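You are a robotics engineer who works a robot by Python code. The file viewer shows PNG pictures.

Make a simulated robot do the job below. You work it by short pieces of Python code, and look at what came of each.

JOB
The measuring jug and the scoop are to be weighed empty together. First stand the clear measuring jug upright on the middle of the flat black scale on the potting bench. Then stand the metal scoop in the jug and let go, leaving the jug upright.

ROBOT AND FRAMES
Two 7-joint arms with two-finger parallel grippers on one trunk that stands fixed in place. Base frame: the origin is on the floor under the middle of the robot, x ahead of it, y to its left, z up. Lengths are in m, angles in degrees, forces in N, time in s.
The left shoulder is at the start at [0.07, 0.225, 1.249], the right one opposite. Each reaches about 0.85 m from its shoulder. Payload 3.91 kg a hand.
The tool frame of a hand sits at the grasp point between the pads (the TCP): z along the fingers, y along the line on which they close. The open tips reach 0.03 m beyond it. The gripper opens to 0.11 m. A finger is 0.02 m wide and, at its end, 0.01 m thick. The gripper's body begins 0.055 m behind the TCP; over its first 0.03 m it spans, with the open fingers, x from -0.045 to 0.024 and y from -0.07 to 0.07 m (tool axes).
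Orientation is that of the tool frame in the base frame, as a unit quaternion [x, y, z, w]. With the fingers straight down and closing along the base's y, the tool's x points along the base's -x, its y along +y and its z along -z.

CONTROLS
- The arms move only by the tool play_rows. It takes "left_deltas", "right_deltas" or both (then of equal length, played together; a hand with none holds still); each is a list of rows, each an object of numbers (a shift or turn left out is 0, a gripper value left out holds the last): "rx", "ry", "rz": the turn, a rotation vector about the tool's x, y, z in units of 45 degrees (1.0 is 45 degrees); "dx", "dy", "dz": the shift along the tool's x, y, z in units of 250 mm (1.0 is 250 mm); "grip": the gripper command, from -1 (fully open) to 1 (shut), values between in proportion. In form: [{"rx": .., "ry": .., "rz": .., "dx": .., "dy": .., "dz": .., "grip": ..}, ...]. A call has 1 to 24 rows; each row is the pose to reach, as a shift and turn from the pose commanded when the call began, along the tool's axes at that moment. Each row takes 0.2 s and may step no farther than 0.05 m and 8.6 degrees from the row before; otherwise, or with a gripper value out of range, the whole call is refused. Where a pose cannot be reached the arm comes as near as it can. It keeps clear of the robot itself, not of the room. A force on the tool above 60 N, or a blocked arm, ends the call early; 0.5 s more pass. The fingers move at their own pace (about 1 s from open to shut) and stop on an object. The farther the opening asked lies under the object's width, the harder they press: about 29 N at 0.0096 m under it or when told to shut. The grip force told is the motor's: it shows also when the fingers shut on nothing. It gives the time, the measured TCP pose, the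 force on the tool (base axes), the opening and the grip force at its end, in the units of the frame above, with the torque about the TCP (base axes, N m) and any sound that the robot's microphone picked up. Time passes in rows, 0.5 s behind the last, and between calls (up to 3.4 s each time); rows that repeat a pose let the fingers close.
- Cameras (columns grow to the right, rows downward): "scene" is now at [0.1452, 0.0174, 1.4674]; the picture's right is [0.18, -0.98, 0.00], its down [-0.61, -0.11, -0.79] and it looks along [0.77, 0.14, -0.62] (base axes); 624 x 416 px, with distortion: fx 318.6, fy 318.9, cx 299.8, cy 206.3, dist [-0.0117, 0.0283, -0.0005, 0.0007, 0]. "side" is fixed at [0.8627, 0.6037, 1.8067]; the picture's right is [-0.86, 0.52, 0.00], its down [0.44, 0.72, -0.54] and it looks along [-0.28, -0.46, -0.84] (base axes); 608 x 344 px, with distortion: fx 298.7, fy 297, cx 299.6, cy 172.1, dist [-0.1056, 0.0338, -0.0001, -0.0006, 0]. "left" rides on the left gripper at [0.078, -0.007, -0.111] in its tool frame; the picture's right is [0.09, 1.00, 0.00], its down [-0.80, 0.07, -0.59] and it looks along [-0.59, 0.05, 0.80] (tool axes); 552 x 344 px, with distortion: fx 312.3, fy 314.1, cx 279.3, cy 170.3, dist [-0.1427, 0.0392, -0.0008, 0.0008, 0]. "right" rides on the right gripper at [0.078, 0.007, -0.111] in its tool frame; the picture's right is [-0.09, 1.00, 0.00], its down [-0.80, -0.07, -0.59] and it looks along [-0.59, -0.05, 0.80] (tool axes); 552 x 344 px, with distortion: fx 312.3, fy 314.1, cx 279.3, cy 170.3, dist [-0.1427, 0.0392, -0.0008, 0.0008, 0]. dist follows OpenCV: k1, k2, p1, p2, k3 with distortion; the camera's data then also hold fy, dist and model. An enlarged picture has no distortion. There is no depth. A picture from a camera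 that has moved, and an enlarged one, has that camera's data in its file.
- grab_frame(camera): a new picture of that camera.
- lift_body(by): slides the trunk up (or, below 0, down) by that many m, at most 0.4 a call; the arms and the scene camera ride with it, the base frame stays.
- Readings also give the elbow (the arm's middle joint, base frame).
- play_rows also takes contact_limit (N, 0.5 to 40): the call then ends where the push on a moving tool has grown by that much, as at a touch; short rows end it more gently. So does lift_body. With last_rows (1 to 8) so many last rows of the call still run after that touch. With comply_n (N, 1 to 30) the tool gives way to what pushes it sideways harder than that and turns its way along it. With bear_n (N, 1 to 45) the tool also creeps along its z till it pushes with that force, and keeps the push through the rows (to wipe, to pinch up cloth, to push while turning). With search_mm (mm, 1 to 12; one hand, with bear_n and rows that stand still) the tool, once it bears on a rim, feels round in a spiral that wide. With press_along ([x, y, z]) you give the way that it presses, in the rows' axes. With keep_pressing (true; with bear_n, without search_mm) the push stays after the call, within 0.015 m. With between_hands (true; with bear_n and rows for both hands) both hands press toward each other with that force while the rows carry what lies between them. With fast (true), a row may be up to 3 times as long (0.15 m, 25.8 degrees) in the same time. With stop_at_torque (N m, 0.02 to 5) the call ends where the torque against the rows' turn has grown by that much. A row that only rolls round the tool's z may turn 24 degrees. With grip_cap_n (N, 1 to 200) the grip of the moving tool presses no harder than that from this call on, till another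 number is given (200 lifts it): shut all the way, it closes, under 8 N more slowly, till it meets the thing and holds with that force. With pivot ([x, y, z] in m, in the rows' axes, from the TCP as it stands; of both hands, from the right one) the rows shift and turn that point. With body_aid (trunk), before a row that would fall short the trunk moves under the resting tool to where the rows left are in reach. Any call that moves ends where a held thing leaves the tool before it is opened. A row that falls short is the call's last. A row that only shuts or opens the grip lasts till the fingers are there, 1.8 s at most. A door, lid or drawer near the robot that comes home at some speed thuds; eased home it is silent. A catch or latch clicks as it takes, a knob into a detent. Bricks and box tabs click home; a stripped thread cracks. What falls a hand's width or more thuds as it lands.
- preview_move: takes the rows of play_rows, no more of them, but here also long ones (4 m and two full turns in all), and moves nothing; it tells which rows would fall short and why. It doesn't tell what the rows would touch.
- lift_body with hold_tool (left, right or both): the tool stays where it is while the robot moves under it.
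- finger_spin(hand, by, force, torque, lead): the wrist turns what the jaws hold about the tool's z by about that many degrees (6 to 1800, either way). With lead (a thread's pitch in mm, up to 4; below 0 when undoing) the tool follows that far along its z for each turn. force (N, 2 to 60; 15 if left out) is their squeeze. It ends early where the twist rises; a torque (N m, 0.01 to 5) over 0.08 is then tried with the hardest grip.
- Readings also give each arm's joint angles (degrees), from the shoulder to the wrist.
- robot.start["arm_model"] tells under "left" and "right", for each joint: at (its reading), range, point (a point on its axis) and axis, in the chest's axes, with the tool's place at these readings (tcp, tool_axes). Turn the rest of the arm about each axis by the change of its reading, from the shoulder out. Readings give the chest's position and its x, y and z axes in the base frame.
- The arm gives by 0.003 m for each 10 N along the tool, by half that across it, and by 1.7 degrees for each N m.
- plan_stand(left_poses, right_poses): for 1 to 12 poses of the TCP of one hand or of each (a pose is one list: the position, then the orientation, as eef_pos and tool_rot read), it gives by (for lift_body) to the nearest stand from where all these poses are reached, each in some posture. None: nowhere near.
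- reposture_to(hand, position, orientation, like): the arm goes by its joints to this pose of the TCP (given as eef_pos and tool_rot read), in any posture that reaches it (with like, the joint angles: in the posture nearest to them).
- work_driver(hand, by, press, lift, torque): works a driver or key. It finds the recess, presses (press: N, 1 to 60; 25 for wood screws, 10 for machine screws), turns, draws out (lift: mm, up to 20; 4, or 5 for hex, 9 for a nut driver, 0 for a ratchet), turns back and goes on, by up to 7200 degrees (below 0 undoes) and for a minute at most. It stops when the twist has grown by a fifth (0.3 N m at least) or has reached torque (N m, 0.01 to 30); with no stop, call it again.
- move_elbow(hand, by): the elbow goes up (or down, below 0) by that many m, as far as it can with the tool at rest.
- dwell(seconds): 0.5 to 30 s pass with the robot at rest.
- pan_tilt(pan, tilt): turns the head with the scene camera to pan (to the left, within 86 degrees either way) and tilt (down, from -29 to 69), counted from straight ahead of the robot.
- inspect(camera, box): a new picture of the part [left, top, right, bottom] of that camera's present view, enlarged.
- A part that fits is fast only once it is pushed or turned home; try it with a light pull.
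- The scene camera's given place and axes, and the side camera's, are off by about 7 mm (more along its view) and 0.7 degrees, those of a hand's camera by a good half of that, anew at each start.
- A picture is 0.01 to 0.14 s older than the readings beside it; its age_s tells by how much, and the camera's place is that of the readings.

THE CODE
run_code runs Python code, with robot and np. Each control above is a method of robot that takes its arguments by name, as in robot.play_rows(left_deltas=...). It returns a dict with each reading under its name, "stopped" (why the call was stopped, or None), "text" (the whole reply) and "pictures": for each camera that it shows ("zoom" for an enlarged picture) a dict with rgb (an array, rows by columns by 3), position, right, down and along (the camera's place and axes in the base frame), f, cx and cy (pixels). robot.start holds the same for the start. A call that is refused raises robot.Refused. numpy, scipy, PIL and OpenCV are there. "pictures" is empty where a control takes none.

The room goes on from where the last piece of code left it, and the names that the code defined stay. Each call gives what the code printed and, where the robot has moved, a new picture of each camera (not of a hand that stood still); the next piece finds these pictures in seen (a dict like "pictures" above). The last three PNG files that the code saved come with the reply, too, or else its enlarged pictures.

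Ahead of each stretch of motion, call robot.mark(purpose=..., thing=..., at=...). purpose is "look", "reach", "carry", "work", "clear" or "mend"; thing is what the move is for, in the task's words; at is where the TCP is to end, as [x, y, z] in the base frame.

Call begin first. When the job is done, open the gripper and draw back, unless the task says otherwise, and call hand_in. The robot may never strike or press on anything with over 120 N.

Request:
begin()

```text
The code runs in /workdir/runs/start0.
time_s: 0.0
left_eef_pos: [0.3138, 0.2085, 1.2899]
left_tool_rot: [0.0, 1.0, 0.0, -0.001]
left_ft_force: [-0.3, 0.4, 0.5]
left_wrist_torque: [0.0, -0.01, -0.03]
left_width: 0.1099
left_gripper_force: 0.1
left_joint angles: [6.7, 146.5, 40.1, 121.9, -79.6, 69.4, 148.3]
left_elbow: [0.0542, 0.3813, 1.5054]
right_eef_pos: [0.3737, -0.0367, 1.2615]
right_tool_rot: [0.002, 1.0, 0.0, -0.001]
right_ft_force: [-0.3, 0.4, -0.7]
right_wrist_torque: [0.04, -0.01, -0.01]
right_width: 0.1102
right_gripper_force: 0.1
right_joint angles: [150.7, 17.8, -107.0, 103.3, -81.4, 56.5, 171.0]
right_elbow: [0.2171, -0.3002, 1.4996]
trunk travel left (down, up): [-0.744, 0.196]
chest position: [0.0024, 0.0014, 1.2483]
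chest axes: [[1.0, -0.0004, -0.0026], [0.0004, 1.0, -0.0007], [0.0026, 0.0007, 1.0]]
head pan, tilt: [10.2, 37.9]
at 0 s; pictures: scene, right, left, side
```

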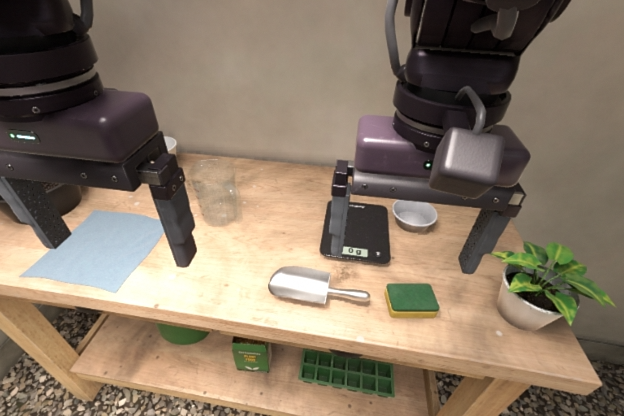

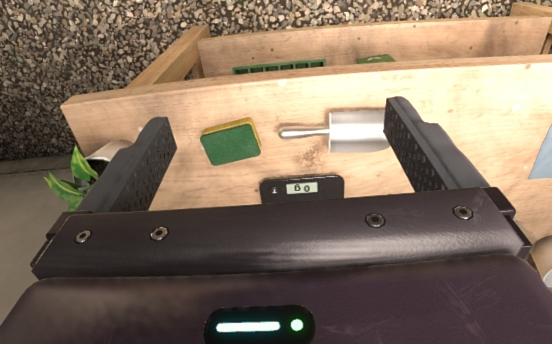

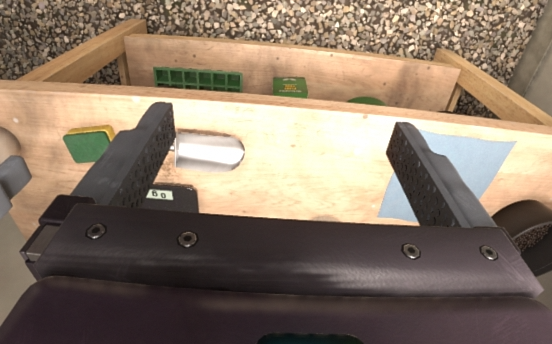

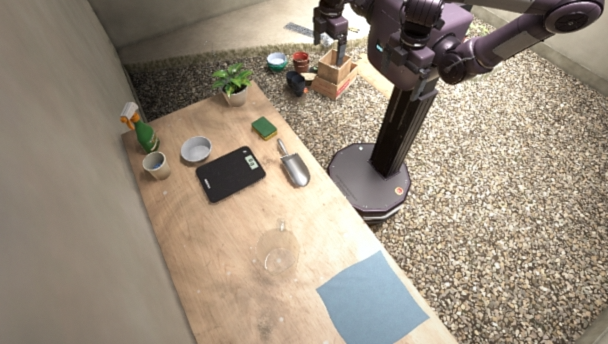

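```python
from PIL import Image
import cv2
print(robot.start.keys())
for k,v in robot.start['pictures'].items():
    print(k,{a:(b if a!='rgb' else b.shape) for a,b in v.items()})
print(robot.start['arm_model'])
def zoom(cam,box,name=None):
    r=robot.inspect(camera=cam,box=box)
    p=r['pictures']['zoom']
    if name: Image.fromarray(p['rgb']).save(name)
    return p
z1=zoom('scene',[170,145,260,235],'z1.png')
z2=zoom('side',[240,205,320,285],'z2.png')
z3=zoom('scene',[255,185,405,315],'z3.png')
print({a:(b if a!='rgb' else b.shape) for a,b in z1.items()})
```

```text
dict_keys(['stopped', 'text', 'time_s', 'left_eef_pos', 'left_tool_rot', 'left_ft_force', 'left_wrist_torque', 'left_width', 'left_gripper_force', 'left_joint angles', 'left_elbow', 'right_eef_pos', 'right_tool_rot', 'right_ft_force', 'right_wrist_torque', 'right_width', 'right_gripper_force', 'right_joint angles', 'right_elbow', 'trunk travel left (down, up)', 'chest position', 'chest axes', 'head pan, tilt', 'pictures', 'arm_model'])
scene {'position': array([0.1452, 0.0174, 1.4674]), 'right': array([ 1.763e-01, -9.843e-01,  2.000e-04]), 'down': array([-0.6073, -0.109 , -0.787 ]), 'along': array([ 0.7747,  0.1386, -0.617 ]), 'f': 318.6, 'cx': 299.8, 'cy': 206.3, 'fy': 318.9, 'dist': array([-0.0117,  0.0283, -0.0005,  0.0007,  0.    ]), 'model': 'radial', 'age_s': 0.038, 'rgb': (416, 624, 3)}
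right {'position': array([ 0.2943, -0.0297,  1.3743]), 'right': array([0.0901, 0.996 , 0.0022]), 'down': array([ 0.8013, -0.0738,  0.5938]), 'along': array([ 0.5915, -0.0517, -0.8046]), 'f': 312.3, 'cx': 279.3, 'cy': 170.3, 'fy': 314.1, 'dist': array([-0.1427,  0.0392, -0.0008,  0.0008,  0.    ]), 'model': 'radial', 'age_s': 0.033, 'rgb': (344, 552, 3)}
left {'position': array([0.2354, 0.2017, 1.4019]), 'right': array([-0.087 ,  0.9962,  0.    ]), 'down': array([0.8013, 0.07  , 0.5941]), 'along': array([ 0.5919,  0.0517, -0.8043]), 'f': 312.3, 'cx': 279.3, 'cy': 170.3, 'fy': 314.1, 'dist': array([-0.1427,  0.0392, -0.0008,  0.0008,  0.    ]), 'model': 'radial', 'age_s': 0.033, 'rgb': (344, 552, 3)}
side {'position': array([0.8627, 0.6037, 1.8067]), 'right': array([-0.8566,  0.5159,  0.    ]), 'down': array([ 0.4356,  0.7232, -0.5359]), 'along': array([-0.2765, -0.4591, -0.8443]), 'f': 298.7, 'cx': 299.6, 'cy': 172.1, 'fy': 297.0, 'dist': array([-1.056e-01,  3.380e-02, -1.000e-04, -6.000e-04,  0.000e+00]), 'model': 'radial', 'age_s': 0.052, 'rgb': (344, 608, 3)}
{'left': {'at': [6.65, 146.51, 40.12, 121.89, -79.57, 69.42, 148.28], 'range': [[-66.0, 170.0], [-23.0, 147.0], [-147.0, 147.0], [2.0, 144.0], [-84.0, 84.0], [-115.0, 115.0], [-172.0, 172.0]], 'point': [[0.0667, 0.1541, 0.0005], [0.0667, 0.2241, 0.0005], [0.0578, 0.2737, 0.0751], [0.0514, 0.3788, 0.2579], [0.2458, 0.1693, 0.2592], [0.3056, 0.2062, 0.2331], [0.3058, 0.2063, 0.1781]], 'axis': [[0.0, -1.0, -0.0007], [0.993, -0.0001, 0.1184], [0.0988, -0.5513, -0.8285], [0.6898, 0.638, -0.3423], [-0.2951, -0.184, -0.9376], [-0.5254, 0.8508, -0.0016], [-0.0042, -0.0007, 1.0]], 'slides': [False, False, False, False, False, False, False], 'tcp': [0.3064, 0.2064, 0.0431], 'tool_axes': [[-1.0, 0.0003, -0.0042], [0.0003, 1.0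, 0.0007], [0.0042, 0.0007, -1.0]]}, 'right': {'at': [150.73, 17.83, -106.99, 103.27, -81.41, 56.46, 170.98], 'range': [[-66.0, 170.0], [-23.0, 147.0], [-147.0, 147.0], [2.0, 144.0], [-84.0, 84.0], [-115.0, 115.0], [-172.0, 172.0]], 'point': [[0.0667, -0.1559, 0.0003], [0.0667, -0.2259, 0.0002], [0.1084, -0.2535, 0.075], [0.2137, -0.2997, 0.2519], [0.3045, -0.0289, 0.2459], [0.3664, -0.0388, 0.2047], [0.3666, -0.0387, 0.1497]], 'axis': [[0.0, -1.0, -0.0007], [0.8736, 0.0003, -0.4867], [0.4633, -0.3068, 0.8314], [-0.7919, 0.2778, 0.5438], [0.5423, -0.0896, 0.8354], [0.1593, 0.9872, 0.0025], [0.0039, 0.0019, -1.0]], 'slides': [False, False, False, False, False, False, False], 'tcp': [0.3671, -0.0384, 0.0147], 'tool_axes': [[-1.0, 0.0026, -0.0039], [0.0026, 1.0, 0.0019], [0.0039, 0.0019, -1.0]]}}
{'position': array([0.1452, 0.0174, 1.4674]), 'right': array([ 1.763e-01, -9.843e-01,  2.000e-04]), 'down': array([-0.6073, -0.109 , -0.787 ]), 'along': array([ 0.7747,  0.1386, -0.617 ]), 'f': 1463.5, 'cx': 702.2, 'cy': 281.6, 'age_s': 0.038, 'rgb': (414, 624, 3)}
at 0 s; pictures: z1.png, z2.png, z3.png
```

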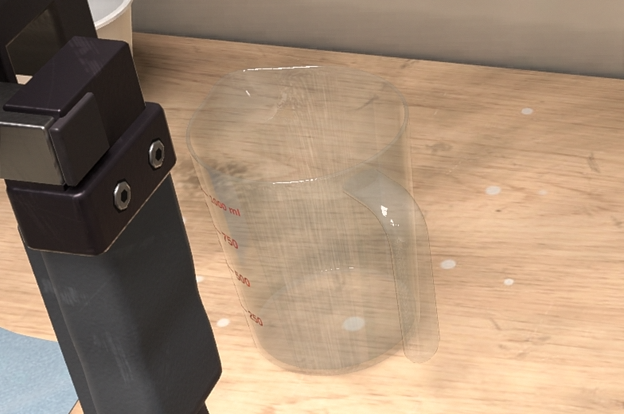

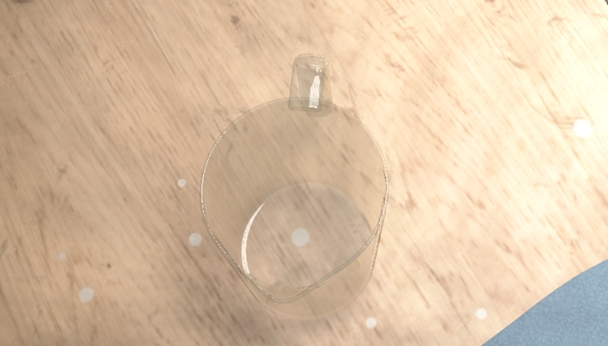

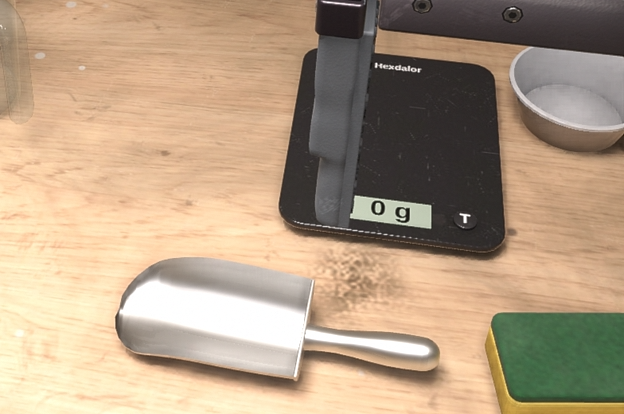

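```python
S=robot.start['pictures']
z4=zoom('side',[185,130,325,210],'z4.png')
z5=zoom('right',[250,95,400,210],'z5.png')
z6=zoom('left',[130,115,270,215],'z6.png')
for z in (z2,z3,z4,z5,z6): print({a:(b if a!='rgb' else b.shape) for a,b in z.items()})
```

```text
{'position': array([0.8627, 0.6037, 1.8067]), 'right': array([-0.8566,  0.5159,  0.    ]), 'down': array([ 0.4356,  0.7232, -0.5359]), 'along': array([-0.2765, -0.4591, -0.8443]), 'f': 1249.9, 'cx': 387.5, 'cy': -138.9, 'age_s': 0.052, 'rgb': (346, 608, 3)}
{'position': array([0.1452, 0.0174, 1.4674]), 'right': array([ 1.763e-01, -9.843e-01,  2.000e-04]), 'down': array([-0.6073, -0.109 , -0.787 ]), 'along': array([ 0.7747,  0.1386, -0.617 ]), 'f': 1013.5, 'cx': 215.9, 'cy': 67.6, 'age_s': 0.038, 'rgb': (414, 624, 3)}
{'position': array([0.8627, 0.6037, 1.8067]), 'right': array([-0.8566,  0.5159,  0.    ]), 'down': array([ 0.4356,  0.7232, -0.5359]), 'along': array([-0.2765, -0.4591, -0.8443]), 'f': 1260.9, 'cx': 496.1, 'cy': 181.7, 'age_s': 0.052, 'rgb': (346, 608, 3)}
{'position': array([ 0.2943, -0.0297,  1.3743]), 'right': array([0.0901, 0.996 , 0.0022]), 'down': array([ 0.8013, -0.0738,  0.5938]), 'along': array([ 0.5915, -0.0517, -0.8046]), 'f': 921.8, 'cx': 136.3, 'cy': 227.0, 'age_s': 0.033, 'rgb': (347, 552, 3)}
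{'position': array([0.2354, 0.2017, 1.4019]), 'right': array([-0.087 ,  0.9962,  0.    ]), 'down': array([0.8013, 0.07  , 0.5941]), 'along': array([ 0.5919,  0.0517, -0.8043]), 'f': 1048.4, 'cx': 552.1, 'cy': 191.5, 'age_s': 0.033, 'rgb': (347, 552, 3)}
at 0 s; pictures: z4.png, z5.png, z6.png
```

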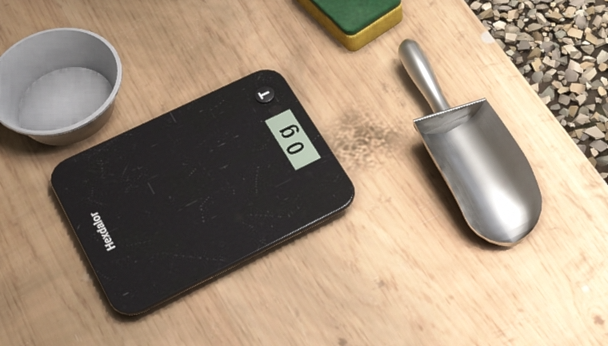

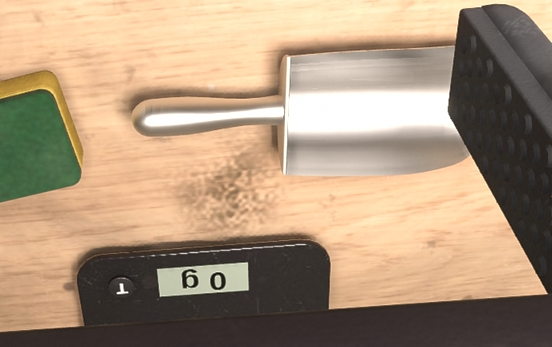

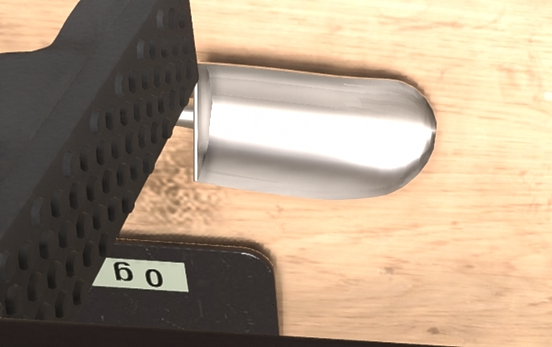

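```python
def ray(p,uv):
    u,v=uv
    if 'dist' in p:
        K=np.array([[p['f'],0,p['cx']],[0,p['fy'],p['cy']],[0,0,1]])
        x,y=cv2.undistortPoints(np.array([[[u,v]]],float),K,np.array(p['dist']))[0,0]
    else:
        x,y=(u-p['cx'])/p['f'],(v-p['cy'])/p.get('fy',p['f'])
    d=np.array(p['along'])+x*np.array(p['right'])+y*np.array(p['down'])
    return np.array(p['position']),d/np.linalg.norm(d)
def onz(p,uv,z):
    o,d=ray(p,uv); return o+d*(z-o[2])/d[2]
def tri(*obs):
    A=np.zeros((3,3));b=np.zeros(3);R=[ray(p,uv) for p,uv in obs]
    for o,d in R:
        M=np.eye(3)-np.outer(d,d);A+=M;b+=M@o
    x=np.linalg.solve(A,b)
    return x.round(4),[round(float(np.linalg.norm(np.cross(x-o,d))),4) for o,d in R]
def proj(p,X):
    X=np.atleast_2d(X)-np.array(p['position'])
    c=np.stack([X@np.array(p['right']),X@np.array(p['down']),X@np.array(p['along'])],1)
    if 'dist' in p:
        K=np.array([[p['f'],0,p['cx']],[0,p['fy'],p['cy']],[0,0,1]])
        return cv2.projectPoints(c,np.zeros(3),np.zeros(3),K,np.array(p['dist']))[0][:,0]
    return np.stack([p['cx']+p['f']*c[:,0]/c[:,2],p['cy']+p['f']*c[:,1]/c[:,2]],1)
print('T',tri((z3,(465,218)),(z4,(264,95)),(z5,(122,288))))
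print('0',tri((z3,(378,208)),(z4,(296,148)),(z5,(218,281)),(z6,(153,278))))
print('0 sc/side',tri((z3,(378,208)),(z4,(296,148))))
print('0 hands',tri((z5,(218,281)),(z6,(153,278))))
print('handle end',tri((z3,(439,355)),(z4,(405,41)),(z5,(132,119))))
print('back far corner',tri((z3,(314,280)),(z4,(415,121)),(z5,(285,175)),(z6,(196,181))))
print('back near corner',tri((z3,(297,378)),(z4,(486,99)),(z5,(289,55))))
print('tip',tri((z3,(116,318)),(z4,(513,245)),(z6,(436,133))))
print('spot in jug',tri((z1,(353,324)),(z2,(301,237))))
print('spot',tri((z1,(448,264)),(z2,(195,239))))
print('spot',tri((z1,(509,282)),(z2,(182,183))))
print('spot',tri((z1,(493,190)),(z2,(86,294))))
print('spot',tri((z1,(222,323)),(z2,(371,323))))
```

```text
T (array([ 0.6963, -0.0734,  0.9037]), [0.0058, 0.0015, 0.0051])
0 (array([ 0.6962, -0.0096,  0.9017]), [0.0065, 0.002, 0.0038, 0.0032])
0 sc/side (array([ 0.6984, -0.0068,  0.9064]), [0.0025, 0.0025])
0 hands (array([ 0.6894, -0.0099,  0.9049]), [0.0006, 0.0006])
handle end (array([ 0.5623, -0.0543,  0.9132]), [0.0048, 0.0008, 0.005])
back far corner (array([0.6007, 0.032 , 0.9224]), [0.0058, 0.0019, 0.0033, 0.002])
back near corner (array([0.5316, 0.0355, 0.909 ]), [0.0049, 0.0014, 0.0044])
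tip (array([0.5802, 0.1647, 0.8855]), [0.0023, 0.0013, 0.002])
spot in jug (array([0.7853, 0.3506, 0.8936]), [0.0015, 0.0015])
spot (array([0.8521, 0.3119, 0.8944]), [0.002, 0.002])
spot (array([0.8421, 0.2689, 0.8931]), [0.0024, 0.0024])
spot (array([0.9356, 0.307 , 0.8959]), [0.0024, 0.0024])
spot (array([0.772 , 0.4291, 0.8942]), [0.0008, 0.0008])
at 0 s; pictures: none, as the robot has not moved
```

```python
def ortho(p,z,x0=0.45,x1=1.05,y0=-0.35,y1=0.65,res=0.001):
    xs=np.arange(x1,x0,-res);ys=np.arange(y1,y0,-res)
    X,Y=np.meshgrid(xs,ys,indexing='ij')
    P=np.stack([X.ravel(),Y.ravel(),np.full(X.size,z)],1)
    Xc=P-np.array(p['position'])
    c=np.stack([Xc@np.array(p['right']),Xc@np.array(p['down']),Xc@np.array(p['along'])],1)
    x=c[:,0]/c[:,2];y=c[:,1]/c[:,2]
    if 'dist' in p:
        k1,k2,p1,p2,k3=p['dist'];r2=x*x+y*y;g=1+k1*r2+k2*r2*r2
        x,y=x*g+2*p1*x*y+p2*(r2+2*x*x),y*g+p1*(r2+2*y*y)+2*p2*x*y
    u=(p['cx']+p['f']*x).reshape(X.shape).astype(np.float32);v=(p['cy']+p.get('fy',p['f'])*y).reshape(X.shape).astype(np.float32)
    im=cv2.remap(p['rgb'],u,v,cv2.INTER_CUBIC)
    h,w=p['rgb'].shape[:2]
    return im,(u>2)&(v>2)&(u<w-3)&(v<h-3)
tiles={}
for cam,(xs,ys) in {'scene':(range(0,560,110),range(140,380,70)),'side':(range(120,440,110),range(90,330,60)),'right':(range(60,520,110),range(50,200,65)),'left':(range(0,520,110),range(80,220,65))}.items():
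    H,W=S[cam]['rgb'].shape[:2]
    tiles[cam]=[zoom(cam,[x,y,min(x+130,W),min(y+85,H)]) for x in xs for y in ys]
def mosaic(cam,z,**k):
    out=None
    for t in tiles[cam]:
        im,m=ortho(t,z,**k)
        if out is None: out=np.zeros_like(im)
        out[m]=im[m]
    return out
M={c:mosaic(c,0.89) for c in tiles}
Image.fromarray(M['scene']).save('m1.png');Image.fromarray(M['side']).save('m2.png');Image.fromarray(np.vstack([M['left'][250:],M['right'][250:]])).save('m3.png')
```

```text
at 0 s; pictures: m1.png, m2.png, m3.png
```

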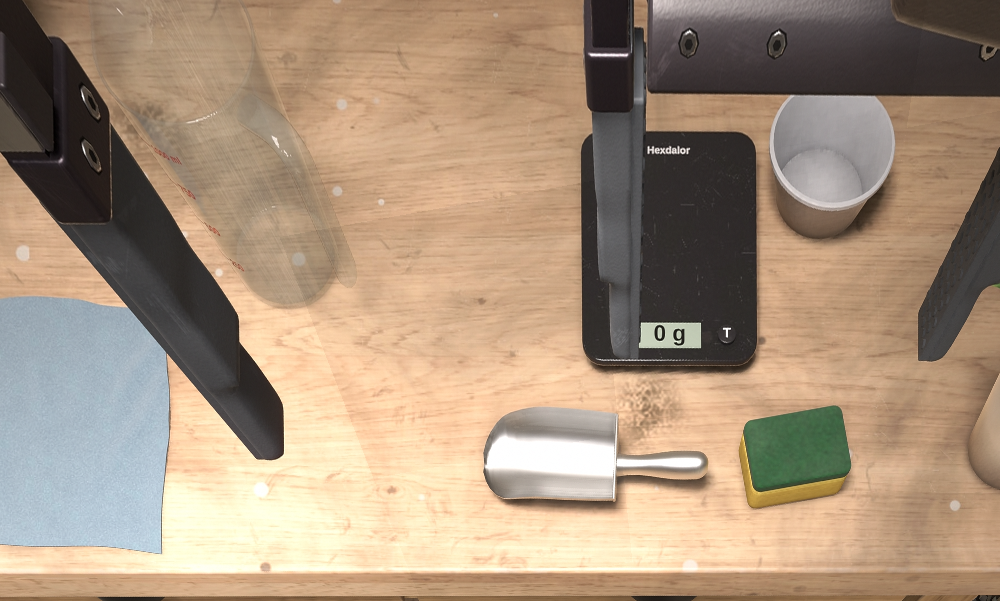

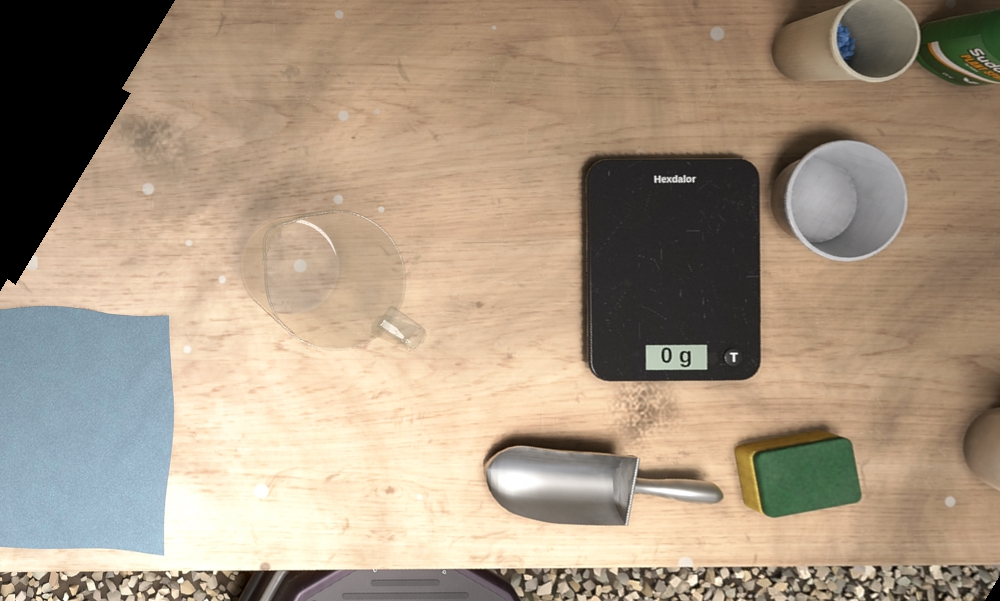

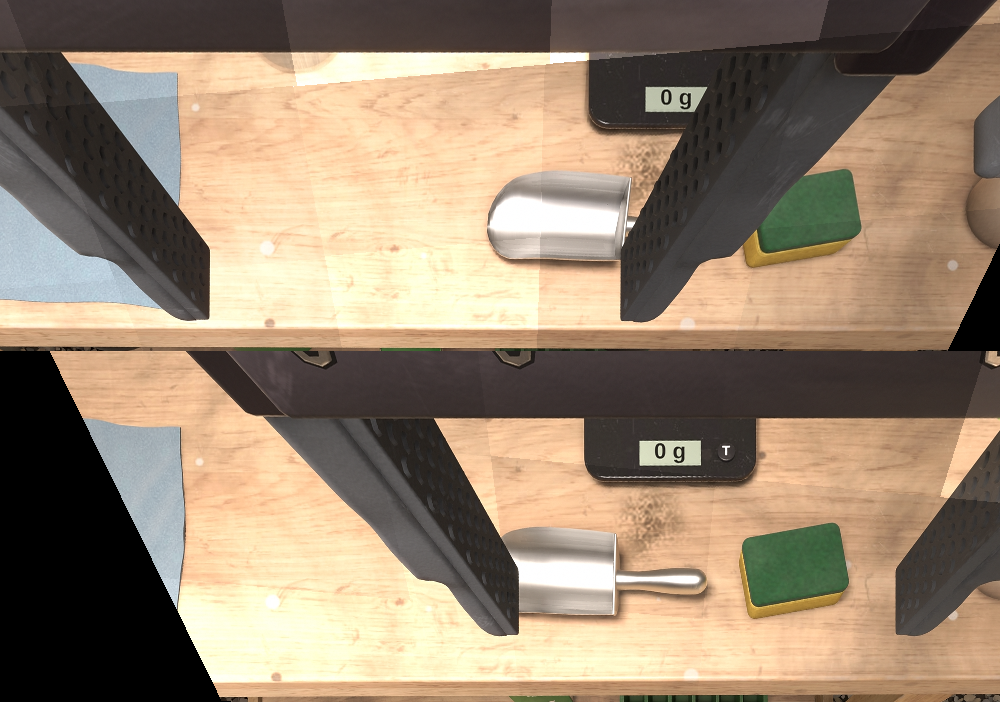

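```python
from scipy.optimize import least_squares
from scipy.spatial.transform import Rotation as R, Slerp
def hp(im):
    g=cv2.cvtColor(im,cv2.COLOR_RGB2GRAY).astype(np.float32)
    return cv2.GaussianBlur(g,(0,0),1.0)-cv2.GaussianBlur(g,(0,0),6)
G={c:hp(M[c]) for c in M}
def woodmask(im):
    f=im.astype(int);return ((f[...,0]>140)&(f[...,0]-f[...,2]>15)).astype(np.uint8)
Wm={c:cv2.erode(cv2.morphologyEx(woodmask(M[c]),cv2.MORPH_CLOSE,np.ones((5,5))),np.ones((45,45))) for c in M}
def g2w(r,c,z=0.89): return np.array([1.05-r*0.001,0.65-c*0.001,z])
matches=[]
import itertools
for a,b in itertools.combinations(M,2):
    n=0
    for r in range(45,556,25):
        for c in range(45,956,25):
            if not(Wm[a][r,c] and Wm[b][r,c]):continue
            T=G[a][r-20:r+21,c-20:c+21];I=G[b][r-42:r+43,c-42:c+43]
            s=cv2.matchTemplate(I,T,cv2.TM_CCOEFF_NORMED);_,mx,_,(j,i)=cv2.minMaxLoc(s)
            if mx>0.65 and 0<i<44 and 0<j<44:
                di=.5*(s[i-1,j]-s[i+1,j])/(s[i-1,j]-2*s[i,j]+s[i+1,j]);dj=.5*(s[i,j-1]-s[i,j+1])/(s[i,j-1]-2*s[i,j]+s[i,j+1])
                matches.append((a,b,g2w(r,c),g2w(r+i+di-22,c+j+dj-22)));n+=1
    print(a,b,n)
cams=list(M)
sig={'scene':(0.005,0.5),'side':(0.005,0.5),'left':(0.003,0.3),'right':(0.003,0.3)}
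def corr_pt(x,c,P,z):
    i=cams.index(c);o=S[c]['position'];d=R.from_rotvec(x[6*i+3:6*i+6]).apply(P-o);o=o+x[6*i:6*i+3]
    return o+d*((z-o[2])/d[:,2])[:,None]
grp={}
for a,b,P,Q in matches: grp.setdefault((a,b),[]).append((P,Q))
grp={k:(np.array([v[0] for v in l]),np.array([v[1] for v in l])) for k,l in grp.items()}
def res(x):
    out=[]
    for (a,b),(P,Q) in grp.items():
        e=((corr_pt(x,a,P,x[-1])-corr_pt(x,b,Q,x[-1]))[:,:2]/0.0007).ravel()
        out.append(np.sign(e)*np.sqrt(2*(np.sqrt(1+e*e)-1)))
    for i,c in enumerate(cams):
        out.append(x[6*i:6*i+3]/sig[c][0]);out.append(x[6*i+3:6*i+6]/np.radians(sig[c][1]))
    return np.concatenate(out)
sol=least_squares(res,np.r_[np.zeros(24),0.89],x_scale=0.001)
X=sol.x
for i,c in enumerate(cams):print(c,X[6*i:6*i+3].round(4),np.degrees(X[6*i+3:6*i+6]).round(2))
print(X[-1],np.median(abs(sol.fun)),np.sqrt(np.linalg.inv(sol.jac.T@sol.jac)[-1,-1]))
```

```text
scene side 237
scene right 66
scene left 103
side right 70
side left 104
right left 58
scene [ 0.0029  0.0076 -0.0023] [-0.56  0.74 -0.34]
side [-0.0022 -0.0024 -0.0027] [-0.06 -0.02 -0.32]
right [0.0012 0.0018 0.0027] [-0.02  0.14 -0.14]
left [-0.0014 -0.0037 -0.001 ] [ 0.23 -0.09  0.36]
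0.8831348170693406 0.18306824380062625 0.003702913052375532
at 0 s; pictures: none, as the robot has not moved
```

```python
def fix(p,c,X=None):
    X=globals()['X'] if X is None else X
    i=cams.index(c);q=dict(p)
    B0=np.stack([S[c]['right'],S[c]['down'],S[c]['along']],1);B=np.stack([p['right'],p['down'],p['along']],1)
    dt=B@(B0.T@X[6*i:6*i+3]);dr=R.from_rotvec(B@(B0.T@X[6*i+3:6*i+6]))
    q['position']=np.array(p['position'])+dt
    for k in('right','down','along'):q[k]=dr.apply(np.array(p[k]))
    return q
f1,f2,f3,f4,f5,f6=[fix(z,c) for z,c in zip((z1,z2,z3,z4,z5,z6),('scene','side','scene','side','right','left'))]
print('T',tri((f3,(465,218)),(f4,(264,95)),(f5,(122,288))))
print('0',tri((f3,(378,208)),(f4,(296,148)),(f5,(218,281)),(f6,(153,278))))
print('handle end',tri((f3,(439,355)),(f4,(405,41)),(f5,(132,119))))
print('handle root',tri((f3,(307,337)),(f4,(442,110)),(f5,(284,110))))
print('back far corner',tri((f3,(314,280)),(f4,(415,121)),(f5,(285,175)),(f6,(196,181))))
print('back near corner',tri((f3,(297,378)),(f4,(486,99)),(f5,(289,55))))
print('tip',tri((f3,(116,318)),(f4,(513,245)),(f6,(436,133))))
print('hexd',tri((f3,(398,68)),(f4,(103,231))))
j1=fix(zoom('scene',[180,155,250,230]),'scene');j2=fix(zoom('side',[250,215,310,283]),'side')
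def enh(p,s=2):
    im=cv2.resize(p['rgb'],None,fx=s,fy=s,interpolation=cv2.INTER_CUBIC).astype(np.float32)
    b=cv2.GaussianBlur(im,(0,0),25)
    return np.clip((im-b)*3+150,0,255).astype(np.uint8)
Image.fromarray(enh(j1)).save('a.png');Image.fromarray(enh(j2)).save('b.png')
```

```text
T (array([ 0.6912, -0.0735,  0.9034]), [0.0006, 0.0007, 0.0002])
0 (array([ 0.6921, -0.0092,  0.9019]), [0.0006, 0.0009, 0.0005, 0.0006])
handle end (array([ 0.558 , -0.0538,  0.9132]), [0.0002, 0.0, 0.0002])
handle root (array([0.564 , 0.0308, 0.9078]), [0.0023, 0.0046, 0.0031])
back far corner (array([0.5972, 0.0325, 0.9228]), [0.0013, 0.0015, 0.0008, 0.0005])
back near corner (array([0.5278, 0.0358, 0.9088]), [0.0014, 0.001, 0.0006])
tip (array([0.5762, 0.1637, 0.8833]), [0.004, 0.0017, 0.0027])
hexd (array([ 0.8655, -0.0186,  0.9006]), [0.0006, 0.0006])
at 0 s; pictures: a.png, b.png
```

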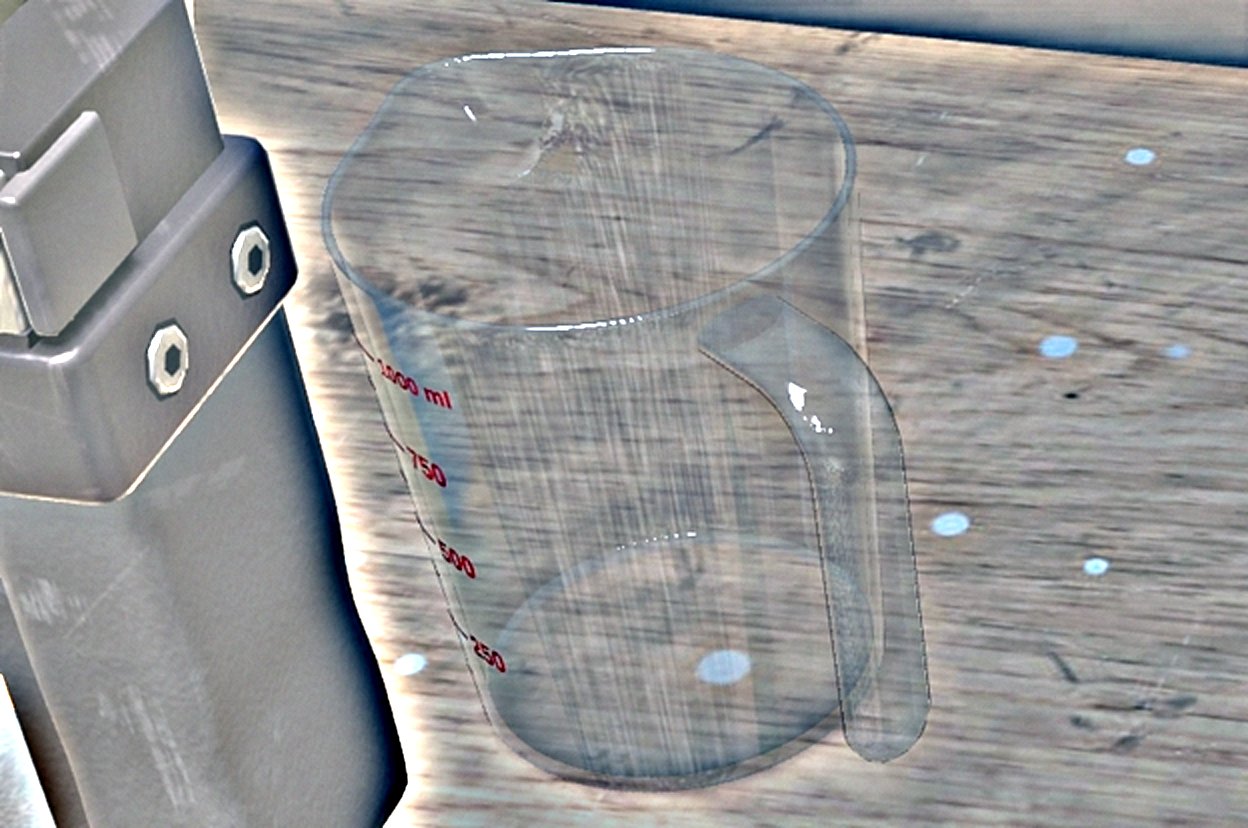

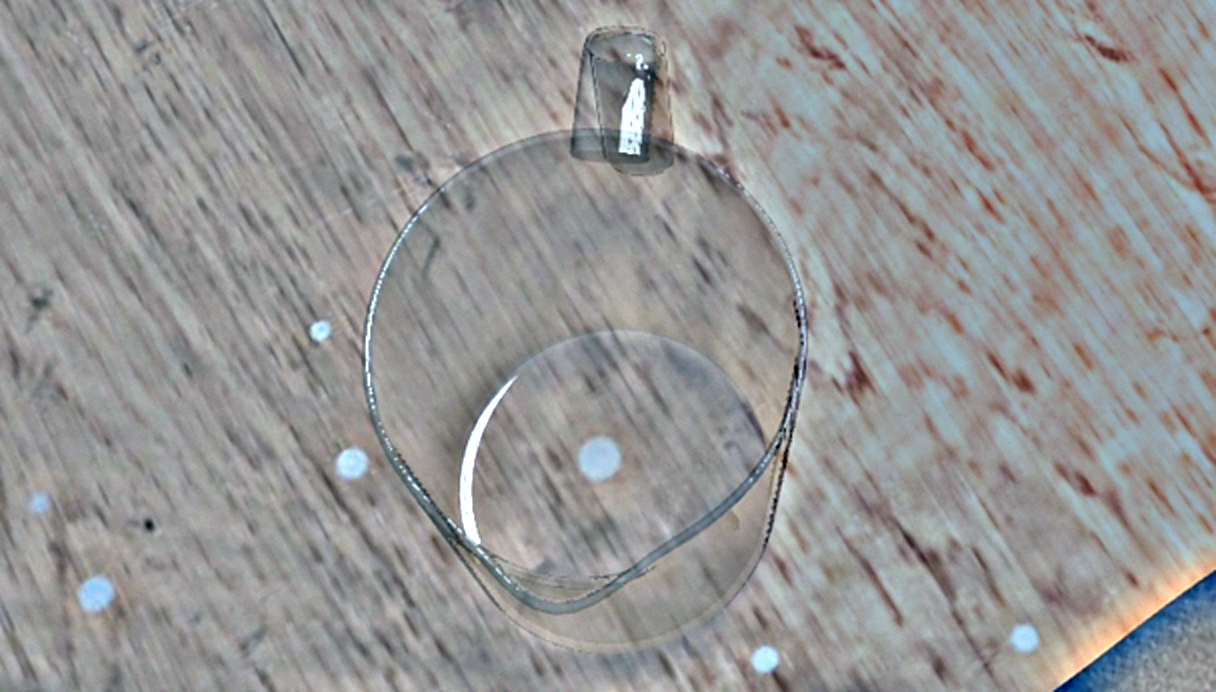

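```python
h=lambda L:[((u+.5)/2-.5,(v+.5)/2-.5) for u,v in L]
rim1=h([(326,222),(345,268),(410,308),(520,328),(640,319),(750,279),(820,228),(851,160),(820,100),(750,63)])
rim2=h([(367,350),(380,275),(420,210),(490,155),(560,133),(690,156),(760,212),(795,280),(803,340),(375,410)])
def fitc(obs,x0,z=None):
    def r(x):
        zz=x[3] if z is None else z
        return [np.linalg.norm(onz(p,uv,zz)[:2]-x[:2])-x[2] for p,L in obs for uv in L]
    s=least_squares(r,x0,x_scale=0.01);return s.x.round(4),np.abs(s.fun).max().round(4)
print('rim',fitc([(j1,rim1),(j2,rim2)],[0.78,0.36,0.06,1.03]))
b1=h([(497,730),(540,770),(640,791),(730,782),(830,732),(880,665)])
b2=h([(505,615),(560,644),(620,652),(690,633),(745,585),(768,535)])
print('base',fitc([(j1,b1),(j2,b2)],[0.78,0.36,0.05,0.885]))
b1=h([(500,635),(560,575),(690,535),(800,548),(865,620),(810,725),(650,776),(520,735)])
b2=h([(462,490),(510,378),(620,331),(720,372),(765,440)])
print('inner base',fitc([(j1,b1),(j2,b2)],[0.78,0.36,0.05,0.885]))
print('handle root L',tri((j1,h([(700,340)])[0]),(j2,h([(673,165)])[0])))
print('handle root R',tri((j1,h([(780,300)])[0]),(j2,h([(572,152)])[0])))
print('handle bottom',tri((j1,h([(888,750)])[0]),(j2,h([(638,168)])[0])))
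for z in (0.97,0.98,0.99,1.0,1.01): print(z,onz(j2,h([(590,35)])[0],z).round(4),onz(j2,h([(662,35)])[0],z).round(4), onz(j1,h([(812,470)])[0],z).round(4), onz(j1,h([(900,430)])[0],z).round(4))
tf={c:[fix(t,c) for t in tiles[c]] for c in tiles}
def mosaic2(cam,z,**k):
    out=None
    for t in tf[cam]:
        im,m=ortho(t,z,**k)
        if out is None: out=np.zeros_like(im)
        out[m]=im[m]
    return out
kw=dict(x0=0.5,x1=0.92,y0=-0.15,y1=0.2,res=0.0005)
Image.fromarray(np.hstack([mosaic2('scene',0.902,**kw),mosaic2('side',0.902,**kw)])).save('a.png')
s1=fix(zoom('scene',[262,258,377,312]),'scene');s2=fix(zoom('side',[268,134,318,192]),'side')
Image.fromarray(cv2.resize(s1['rgb'],None,fx=2,fy=2,interpolation=cv2.INTER_CUBIC)).save('b.png')
Image.fromarray(cv2.resize(s2['rgb'],None,fx=2,fy=2,interpolation=cv2.INTER_CUBIC)).save('c.png')
```

```text
rim (array([0.7808, 0.356 , 0.0586, 1.0276]), np.float64(0.0006))
base (array([0.7809, 0.3563, 0.05  , 0.8841]), np.float64(0.0006))
inner base (array([0.7804, 0.3566, 0.0472, 0.8876]), np.float64(0.0007))
handle root L (array([0.7366, 0.3189, 1.0167]), [0.0039, 0.0039])
handle root R (array([0.7571, 0.3042, 1.0171]), [0.0002, 0.0002])
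handle bottom (array([0.7276, 0.2809, 0.9124]), [0.0005, 0.0005])
0.97 [0.7278 0.2564 0.97  ] [0.709  0.2679 0.97  ] [0.7566 0.3026 0.97  ] [0.7751 0.2875 0.97  ]
0.98 [0.7294 0.2605 0.98  ] [0.7109 0.2719 0.98  ] [0.7443 0.297  0.98  ] [0.7625 0.2822 0.98  ]
0.99 [0.731  0.2647 0.99  ] [0.7127 0.2759 0.99  ] [0.732  0.2914 0.99  ] [0.7498 0.2769 0.99  ]
1.0 [0.7326 0.2688 1.    ] [0.7145 0.2799 1.    ] [0.7197 0.2858 1.    ] [0.7371 0.2716 1.    ]
1.01 [0.7342 0.2729 1.01  ] [0.7163 0.2839 1.01  ] [0.7074 0.2802 1.01  ] [0.7245 0.2663 1.01  ]
at 0 s; pictures: a.png, b.png, c.png
```

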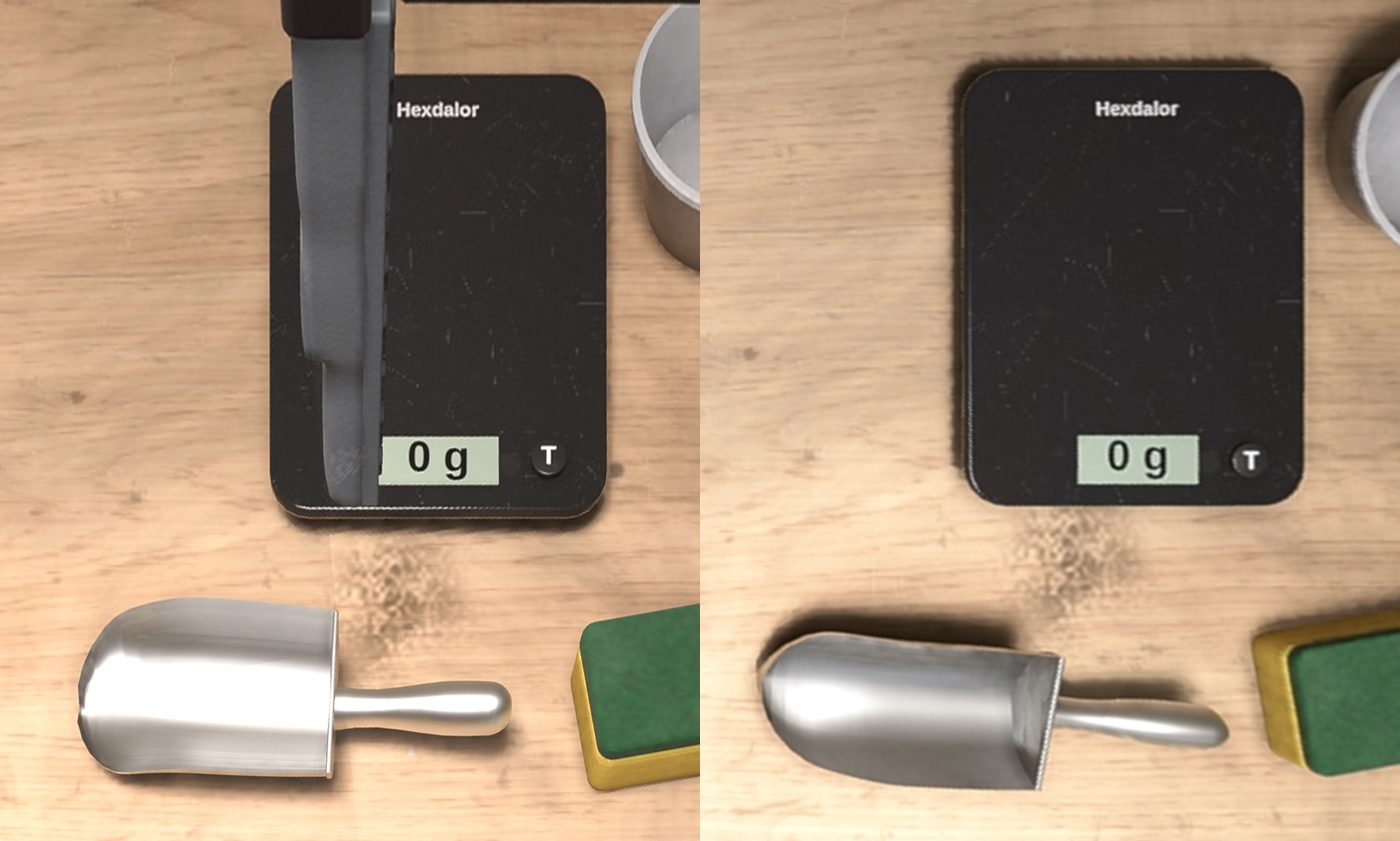

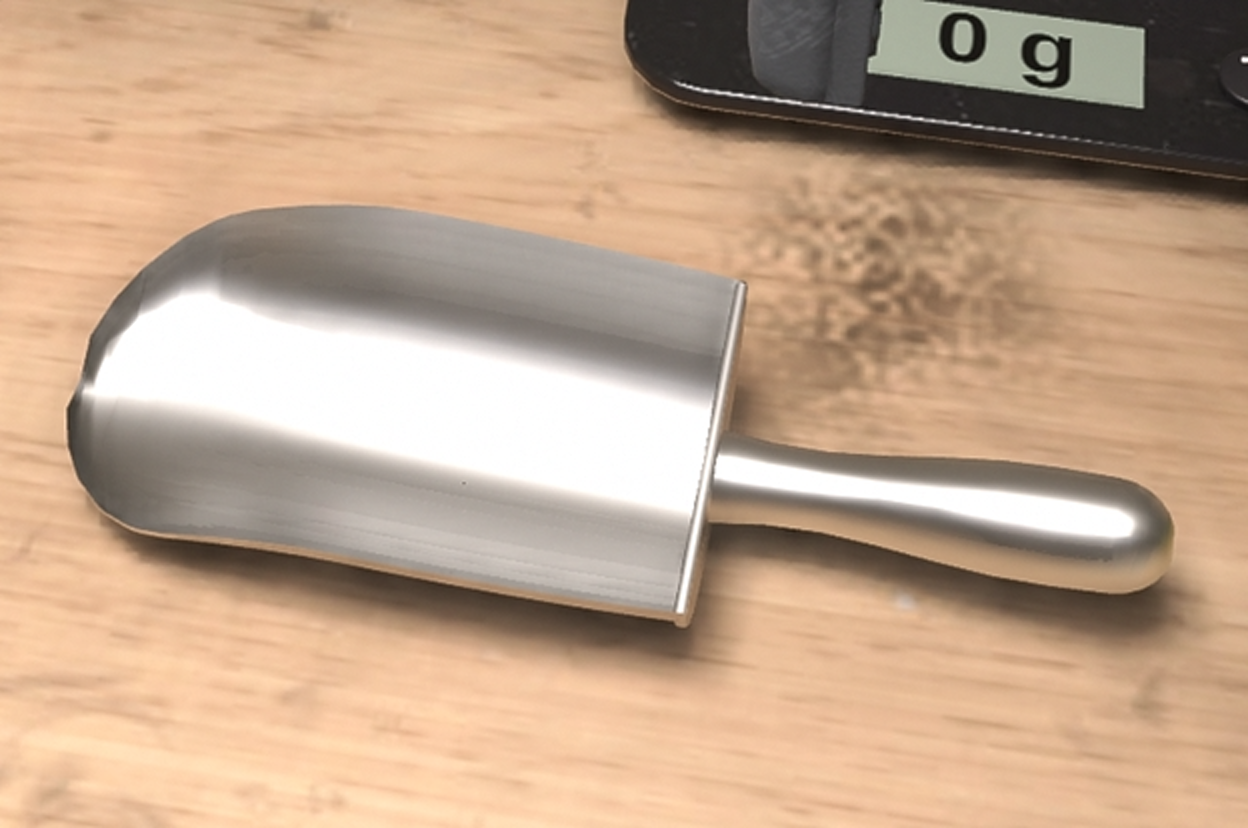

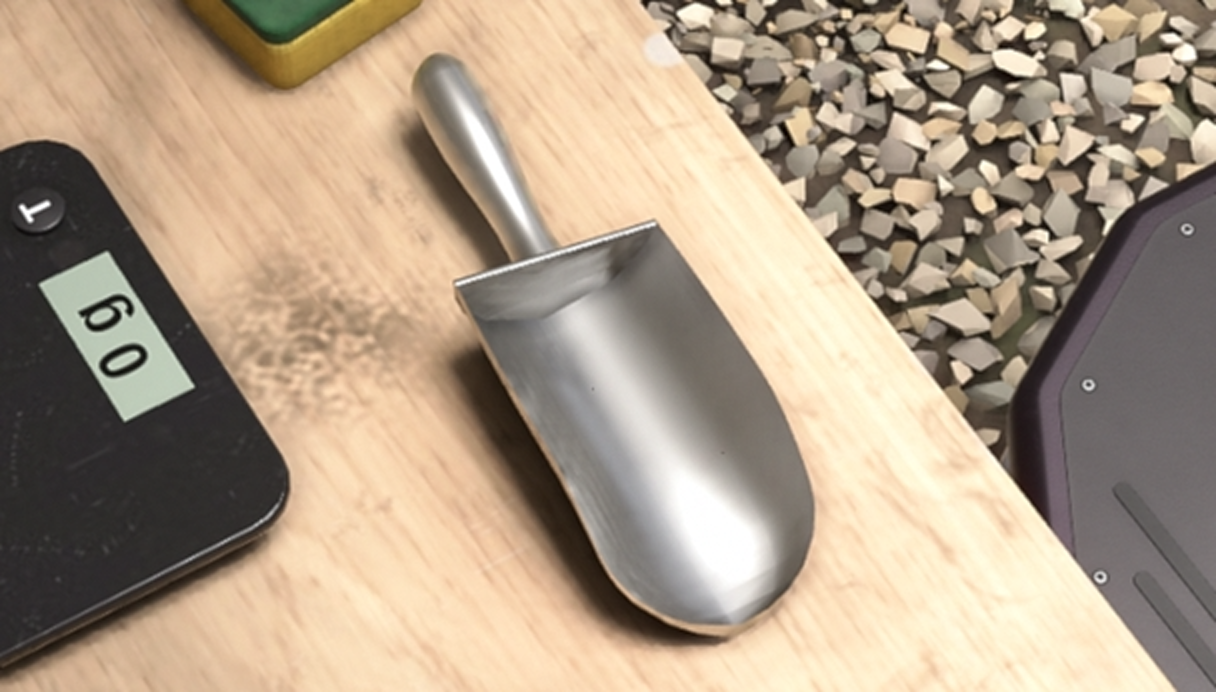

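```python
AM=robot.start['arm_model']
def fk(hand,q,chest=np.array([0.0024,0.0014,1.2483]),pts=False):
    m=AM[hand];Rm=np.eye(3);t=np.zeros(3);P=[]
    for i in range(7):
        a=np.array(m['axis'][i]);a=a/np.linalg.norm(a);p=np.array(m['point'][i])
        P.append(Rm@p+t+chest)
        Ri=R.from_rotvec(a*np.radians(q[i]-m['at'][i])).as_matrix()
        t=t+Rm@(p-Ri@p);Rm=Rm@Ri
    pos=Rm@np.array(m['tcp'])+t+chest;rot=R.from_matrix(Rm@np.array(m['tool_axes']).T)
    return (pos,rot,np.array(P)) if pts else (pos,rot)
def ik(hand,pos,rot,q0,dz=0,w=2e-5):
    rg=np.array(AM[hand]['range']);ch=np.array([0.0024,0.0014,1.2483+dz]);q0=np.clip(q0,rg[:,0]+.01,rg[:,1]-.01)
    def r(q):
        p,o=fk(hand,q,ch);return np.r_[p-pos,0.2*(o*rot.inv()).as_rotvec(),w*(q-q0)]
    s=least_squares(r,q0,bounds=(rg[:,0],rg[:,1]),max_nfev=60)
    return s.x,np.linalg.norm(s.fun[:6])
def ori(az,down,camtop=True):
    a,d=np.radians([az,down]);z=np.array([np.cos(a)*np.cos(d),np.sin(a)*np.cos(d),-np.sin(d)])
    x=np.array([np.cos(a)*np.sin(d),np.sin(a)*np.sin(d),np.cos(d)])*(1 if camtop else -1)
    return R.from_matrix(np.stack([x,np.cross(z,x),z],1))
def track(hand,q,wps,n=10,dz=0):
    p,o=fk(hand,q,np.array([0.0024,0.0014,1.2483+dz]));out=[]
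    for P,O in wps:
        sl=Slerp([0,1],R.concatenate([o,O]));me=0
        for t in np.linspace(0,1,n+1)[1:]:
            q,e=ik(hand,p+(np.array(P)-p)*t,sl(t),q,dz);me=max(me,e)
        out.append((q.round(0).tolist(),round(e,4),round(me,4)));p,o=np.array(P),O
    return out
qL=np.array(robot.start['left_joint angles']);qR=np.array(robot.start['right_joint angles'])
JC=np.array([0.7808,0.3562]);SC=np.array([0.777,-0.019])
u=lambda az:np.array([np.cos(np.radians(az)),np.sin(np.radians(az))])
for top in(True,False):
  for dn in(30,45,60):
    g=np.r_[JC-0.092*u(55),0.975];pl=np.r_[SC-0.092*u(0),0.993]
    print(top,dn,track('left',qL,[(g,ori(55,dn,top)),(pl,ori(0,dn,top))]))
```

```text
True 30 [([-66.0, 147.0, 41.0, 87.0, -47.0, -31.0, 5.0], np.float64(0.1099), np.float64(0.1099)), ([-66.0, 147.0, 49.0, 105.0, -15.0, -30.0, -40.0], np.float64(0.1335), np.float64(0.1335))]
True 45 [([-66.0, 147.0, 43.0, 83.0, -48.0, -18.0, 6.0], np.float64(0.0968), np.float64(0.0968)), ([-66.0, 147.0, 52.0, 102.0, -23.0, -20.0, -34.0], np.float64(0.1339), np.float64(0.1339))]
True 60 [([-66.0, 147.0, 43.0, 79.0, -48.0, -4.0, 7.0], np.float64(0.0894), np.float64(0.0894)), ([-66.0, 147.0, 54.0, 99.0, -30.0, -9.0, -30.0], np.float64(0.1416), np.float64(0.1416))]
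False 30 [([-66.0, 147.0, 40.0, 86.0, -42.0, -30.0, 172.0], np.float64(0.1166), np.float64(0.1166)), ([-66.0, 147.0, 49.0, 105.0, -15.0, -30.0, 140.0], np.float64(0.1336), np.float64(0.1336))]
False 45 [([-66.0, 147.0, 43.0, 80.0, -46.0, -15.0, 172.0], np.float64(0.1068), np.float64(0.1068)), ([-66.0, 147.0, 52.0, 102.0, -23.0, -20.0, 146.0], np.float64(0.1339), np.float64(0.1339))]
False 60 [([-66.0, 147.0, 44.0, 75.0, -49.0, -0.0, 172.0], np.float64(0.101), np.float64(0.101)), ([-66.0, 147.0, 54.0, 99.0, -30.0, -9.0, 150.0], np.float64(0.1416), np.float64(0.1416))]
at 0 s; pictures: none, as the robot has not moved
```

```python
rng=np.random.default_rng(0)
def margin(hand,q):
    rg=np.array(AM[hand]['range']);return np.minimum(q-rg[:,0],rg[:,1]-q).min()
def sols(hand,p,o,dz=0,n=12):
    rg=np.array(AM[hand]['range']);out=[]
    for k in range(n):
        q,e=ik(hand,np.array(p),o,rng.uniform(rg[:,0],rg[:,1])*0.7+0.3*rg.mean(1),dz)
        if e<0.002: out.append(q)
    out.sort(key=lambda q:-margin(hand,q));return out
for dn in(30,45):
  for dz in (0,-0.1):
    g=np.r_[JC-0.092*u(55),0.975];pl=np.r_[SC-0.092*u(0),0.993]
    for nm,p,o in(('grasp',g,ori(55,dn)),('place',pl,ori(0,dn))):
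        print(dn,dz,nm,[(q.round().tolist(),fk('left',q,pts=True)[2][3].round(2).tolist()) for q in sols('left',p,o,dz)[:3]])
cur={h_:(np.array(robot.start[h_+'_eef_pos']),R.from_quat(robot.start[h_+'_tool_rot'])) for h_ in('left','right')}
def row(hand,P,O,grip=None,frm=None):
    p,o=frm or cur[hand];d=o.inv().apply(np.array(P)-p)/0.25;r=np.degrees((o.inv()*O).as_rotvec())/45
    w=dict(dx=d[0],dy=d[1],dz=d[2],rx=r[0],ry=r[1],rz=r[2]);w={k:float(v) for k,v in w.items()}
    if grip is not None:w['grip']=float(grip)
    return w
for top in (True,False):
    print(robot.preview_move(left_deltas=[row('left',g,ori(55,45,top))])['text'])
```

```text
30 0 grasp [([68.0, 20.0, -71.0, 51.0, -43.0, -80.0, -46.0], [0.34, 0.31, 1.15]), ([64.0, 21.0, -67.0, 55.0, -28.0, -83.0, -61.0], [0.33, 0.32, 1.13]), ([63.0, 22.0, -66.0, 57.0, -20.0, -84.0, -69.0], [0.33, 0.32, 1.13])]
30 0 place [([66.0, 15.0, -80.0, 78.0, -18.0, -62.0, -83.0], [0.34, 0.29, 1.13]), ([71.0, 15.0, -86.0, 77.0, -26.0, -60.0, -71.0], [0.35, 0.28, 1.16]), ([55.0, 13.0, -70.0, 78.0, 1.0, -64.0, -110.0], [0.31, 0.28, 1.08])]
30 -0.1 grasp [([65.0, 23.0, -56.0, 65.0, -22.0, -92.0, -78.0], [0.33, 0.33, 1.14]), ([77.0, 18.0, -62.0, 50.0, -69.0, -84.0, -33.0], [0.35, 0.3, 1.19]), ([77.0, 18.0, -63.0, 50.0, -70.0, -83.0, -32.0], [0.35, 0.3, 1.19])]
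30 -0.1 place [([70.0, 14.0, -66.0, 81.0, -41.0, -67.0, -75.0], [0.35, 0.28, 1.15]), ([55.0, 11.0, -55.0, 84.0, -8.0, -73.0, -117.0], [0.32, 0.26, 1.09]), ([86.0, 13.0, -84.0, 78.0, -53.0, -56.0, -48.0], [0.36, 0.28, 1.23])]
45 0 grasp [([58.0, 18.0, -45.0, 55.0, -23.0, -84.0, -81.0], [0.32, 0.31, 1.11]), ([56.0, 18.0, -44.0, 56.0, -10.0, -85.0, -93.0], [0.32, 0.3, 1.1]), ([92.0, 5.0, -125.0, 34.0, -69.0, -15.0, -1.0], [0.37, 0.24, 1.25])]
45 0 place [([71.0, 9.0, -71.0, 66.0, -52.0, -55.0, -64.0], [0.35, 0.25, 1.16]), ([60.0, 8.0, -57.0, 69.0, -43.0, -65.0, -84.0], [0.33, 0.25, 1.11]), ([92.0, 5.0, -105.0, 66.0, -54.0, -31.0, -34.0], [0.37, 0.23, 1.25])]
45 -0.1 grasp [([71.0, 15.0, -37.0, 48.0, -63.0, -89.0, -53.0], [0.35, 0.29, 1.17]), ([62.0, 17.0, -35.0, 60.0, -29.0, -94.0, -85.0], [0.33, 0.3, 1.13]), ([62.0, 17.0, -35.0, 60.0, -28.0, -94.0, -85.0], [0.33, 0.3, 1.13])]
45 -0.1 place [([58.0, -0.0, -36.0, 72.0, -47.0, -80.0, -98.0], [0.33, 0.21, 1.1]), ([116.0, -1.0, -125.0, 71.0, -52.0, -7.0, -14.0], [0.34, 0.2, 1.37]), ([104.0, 5.0, -104.0, 68.0, -63.0, -22.0, -29.0], [0.36, 0.23, 1.32])]
left hand would fall short: row 1 (row 1: joint 2, 5 at its end (1 is at the shoulder); short by 0.481 m and 119.0 degrees; another posture of the arm reaches the last pose; with body_aid the robot looks for a place from which the rows are in reach)
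left hand would fall short: row 1 (row 1: joint 5, 7 at its end (1 is at the shoulder); short by 0.31 m and 41.0 degrees; another posture of the arm reaches the last pose; with body_aid the robot looks for a place from which the rows are in reach)
at 0 s; pictures: scene, side
```

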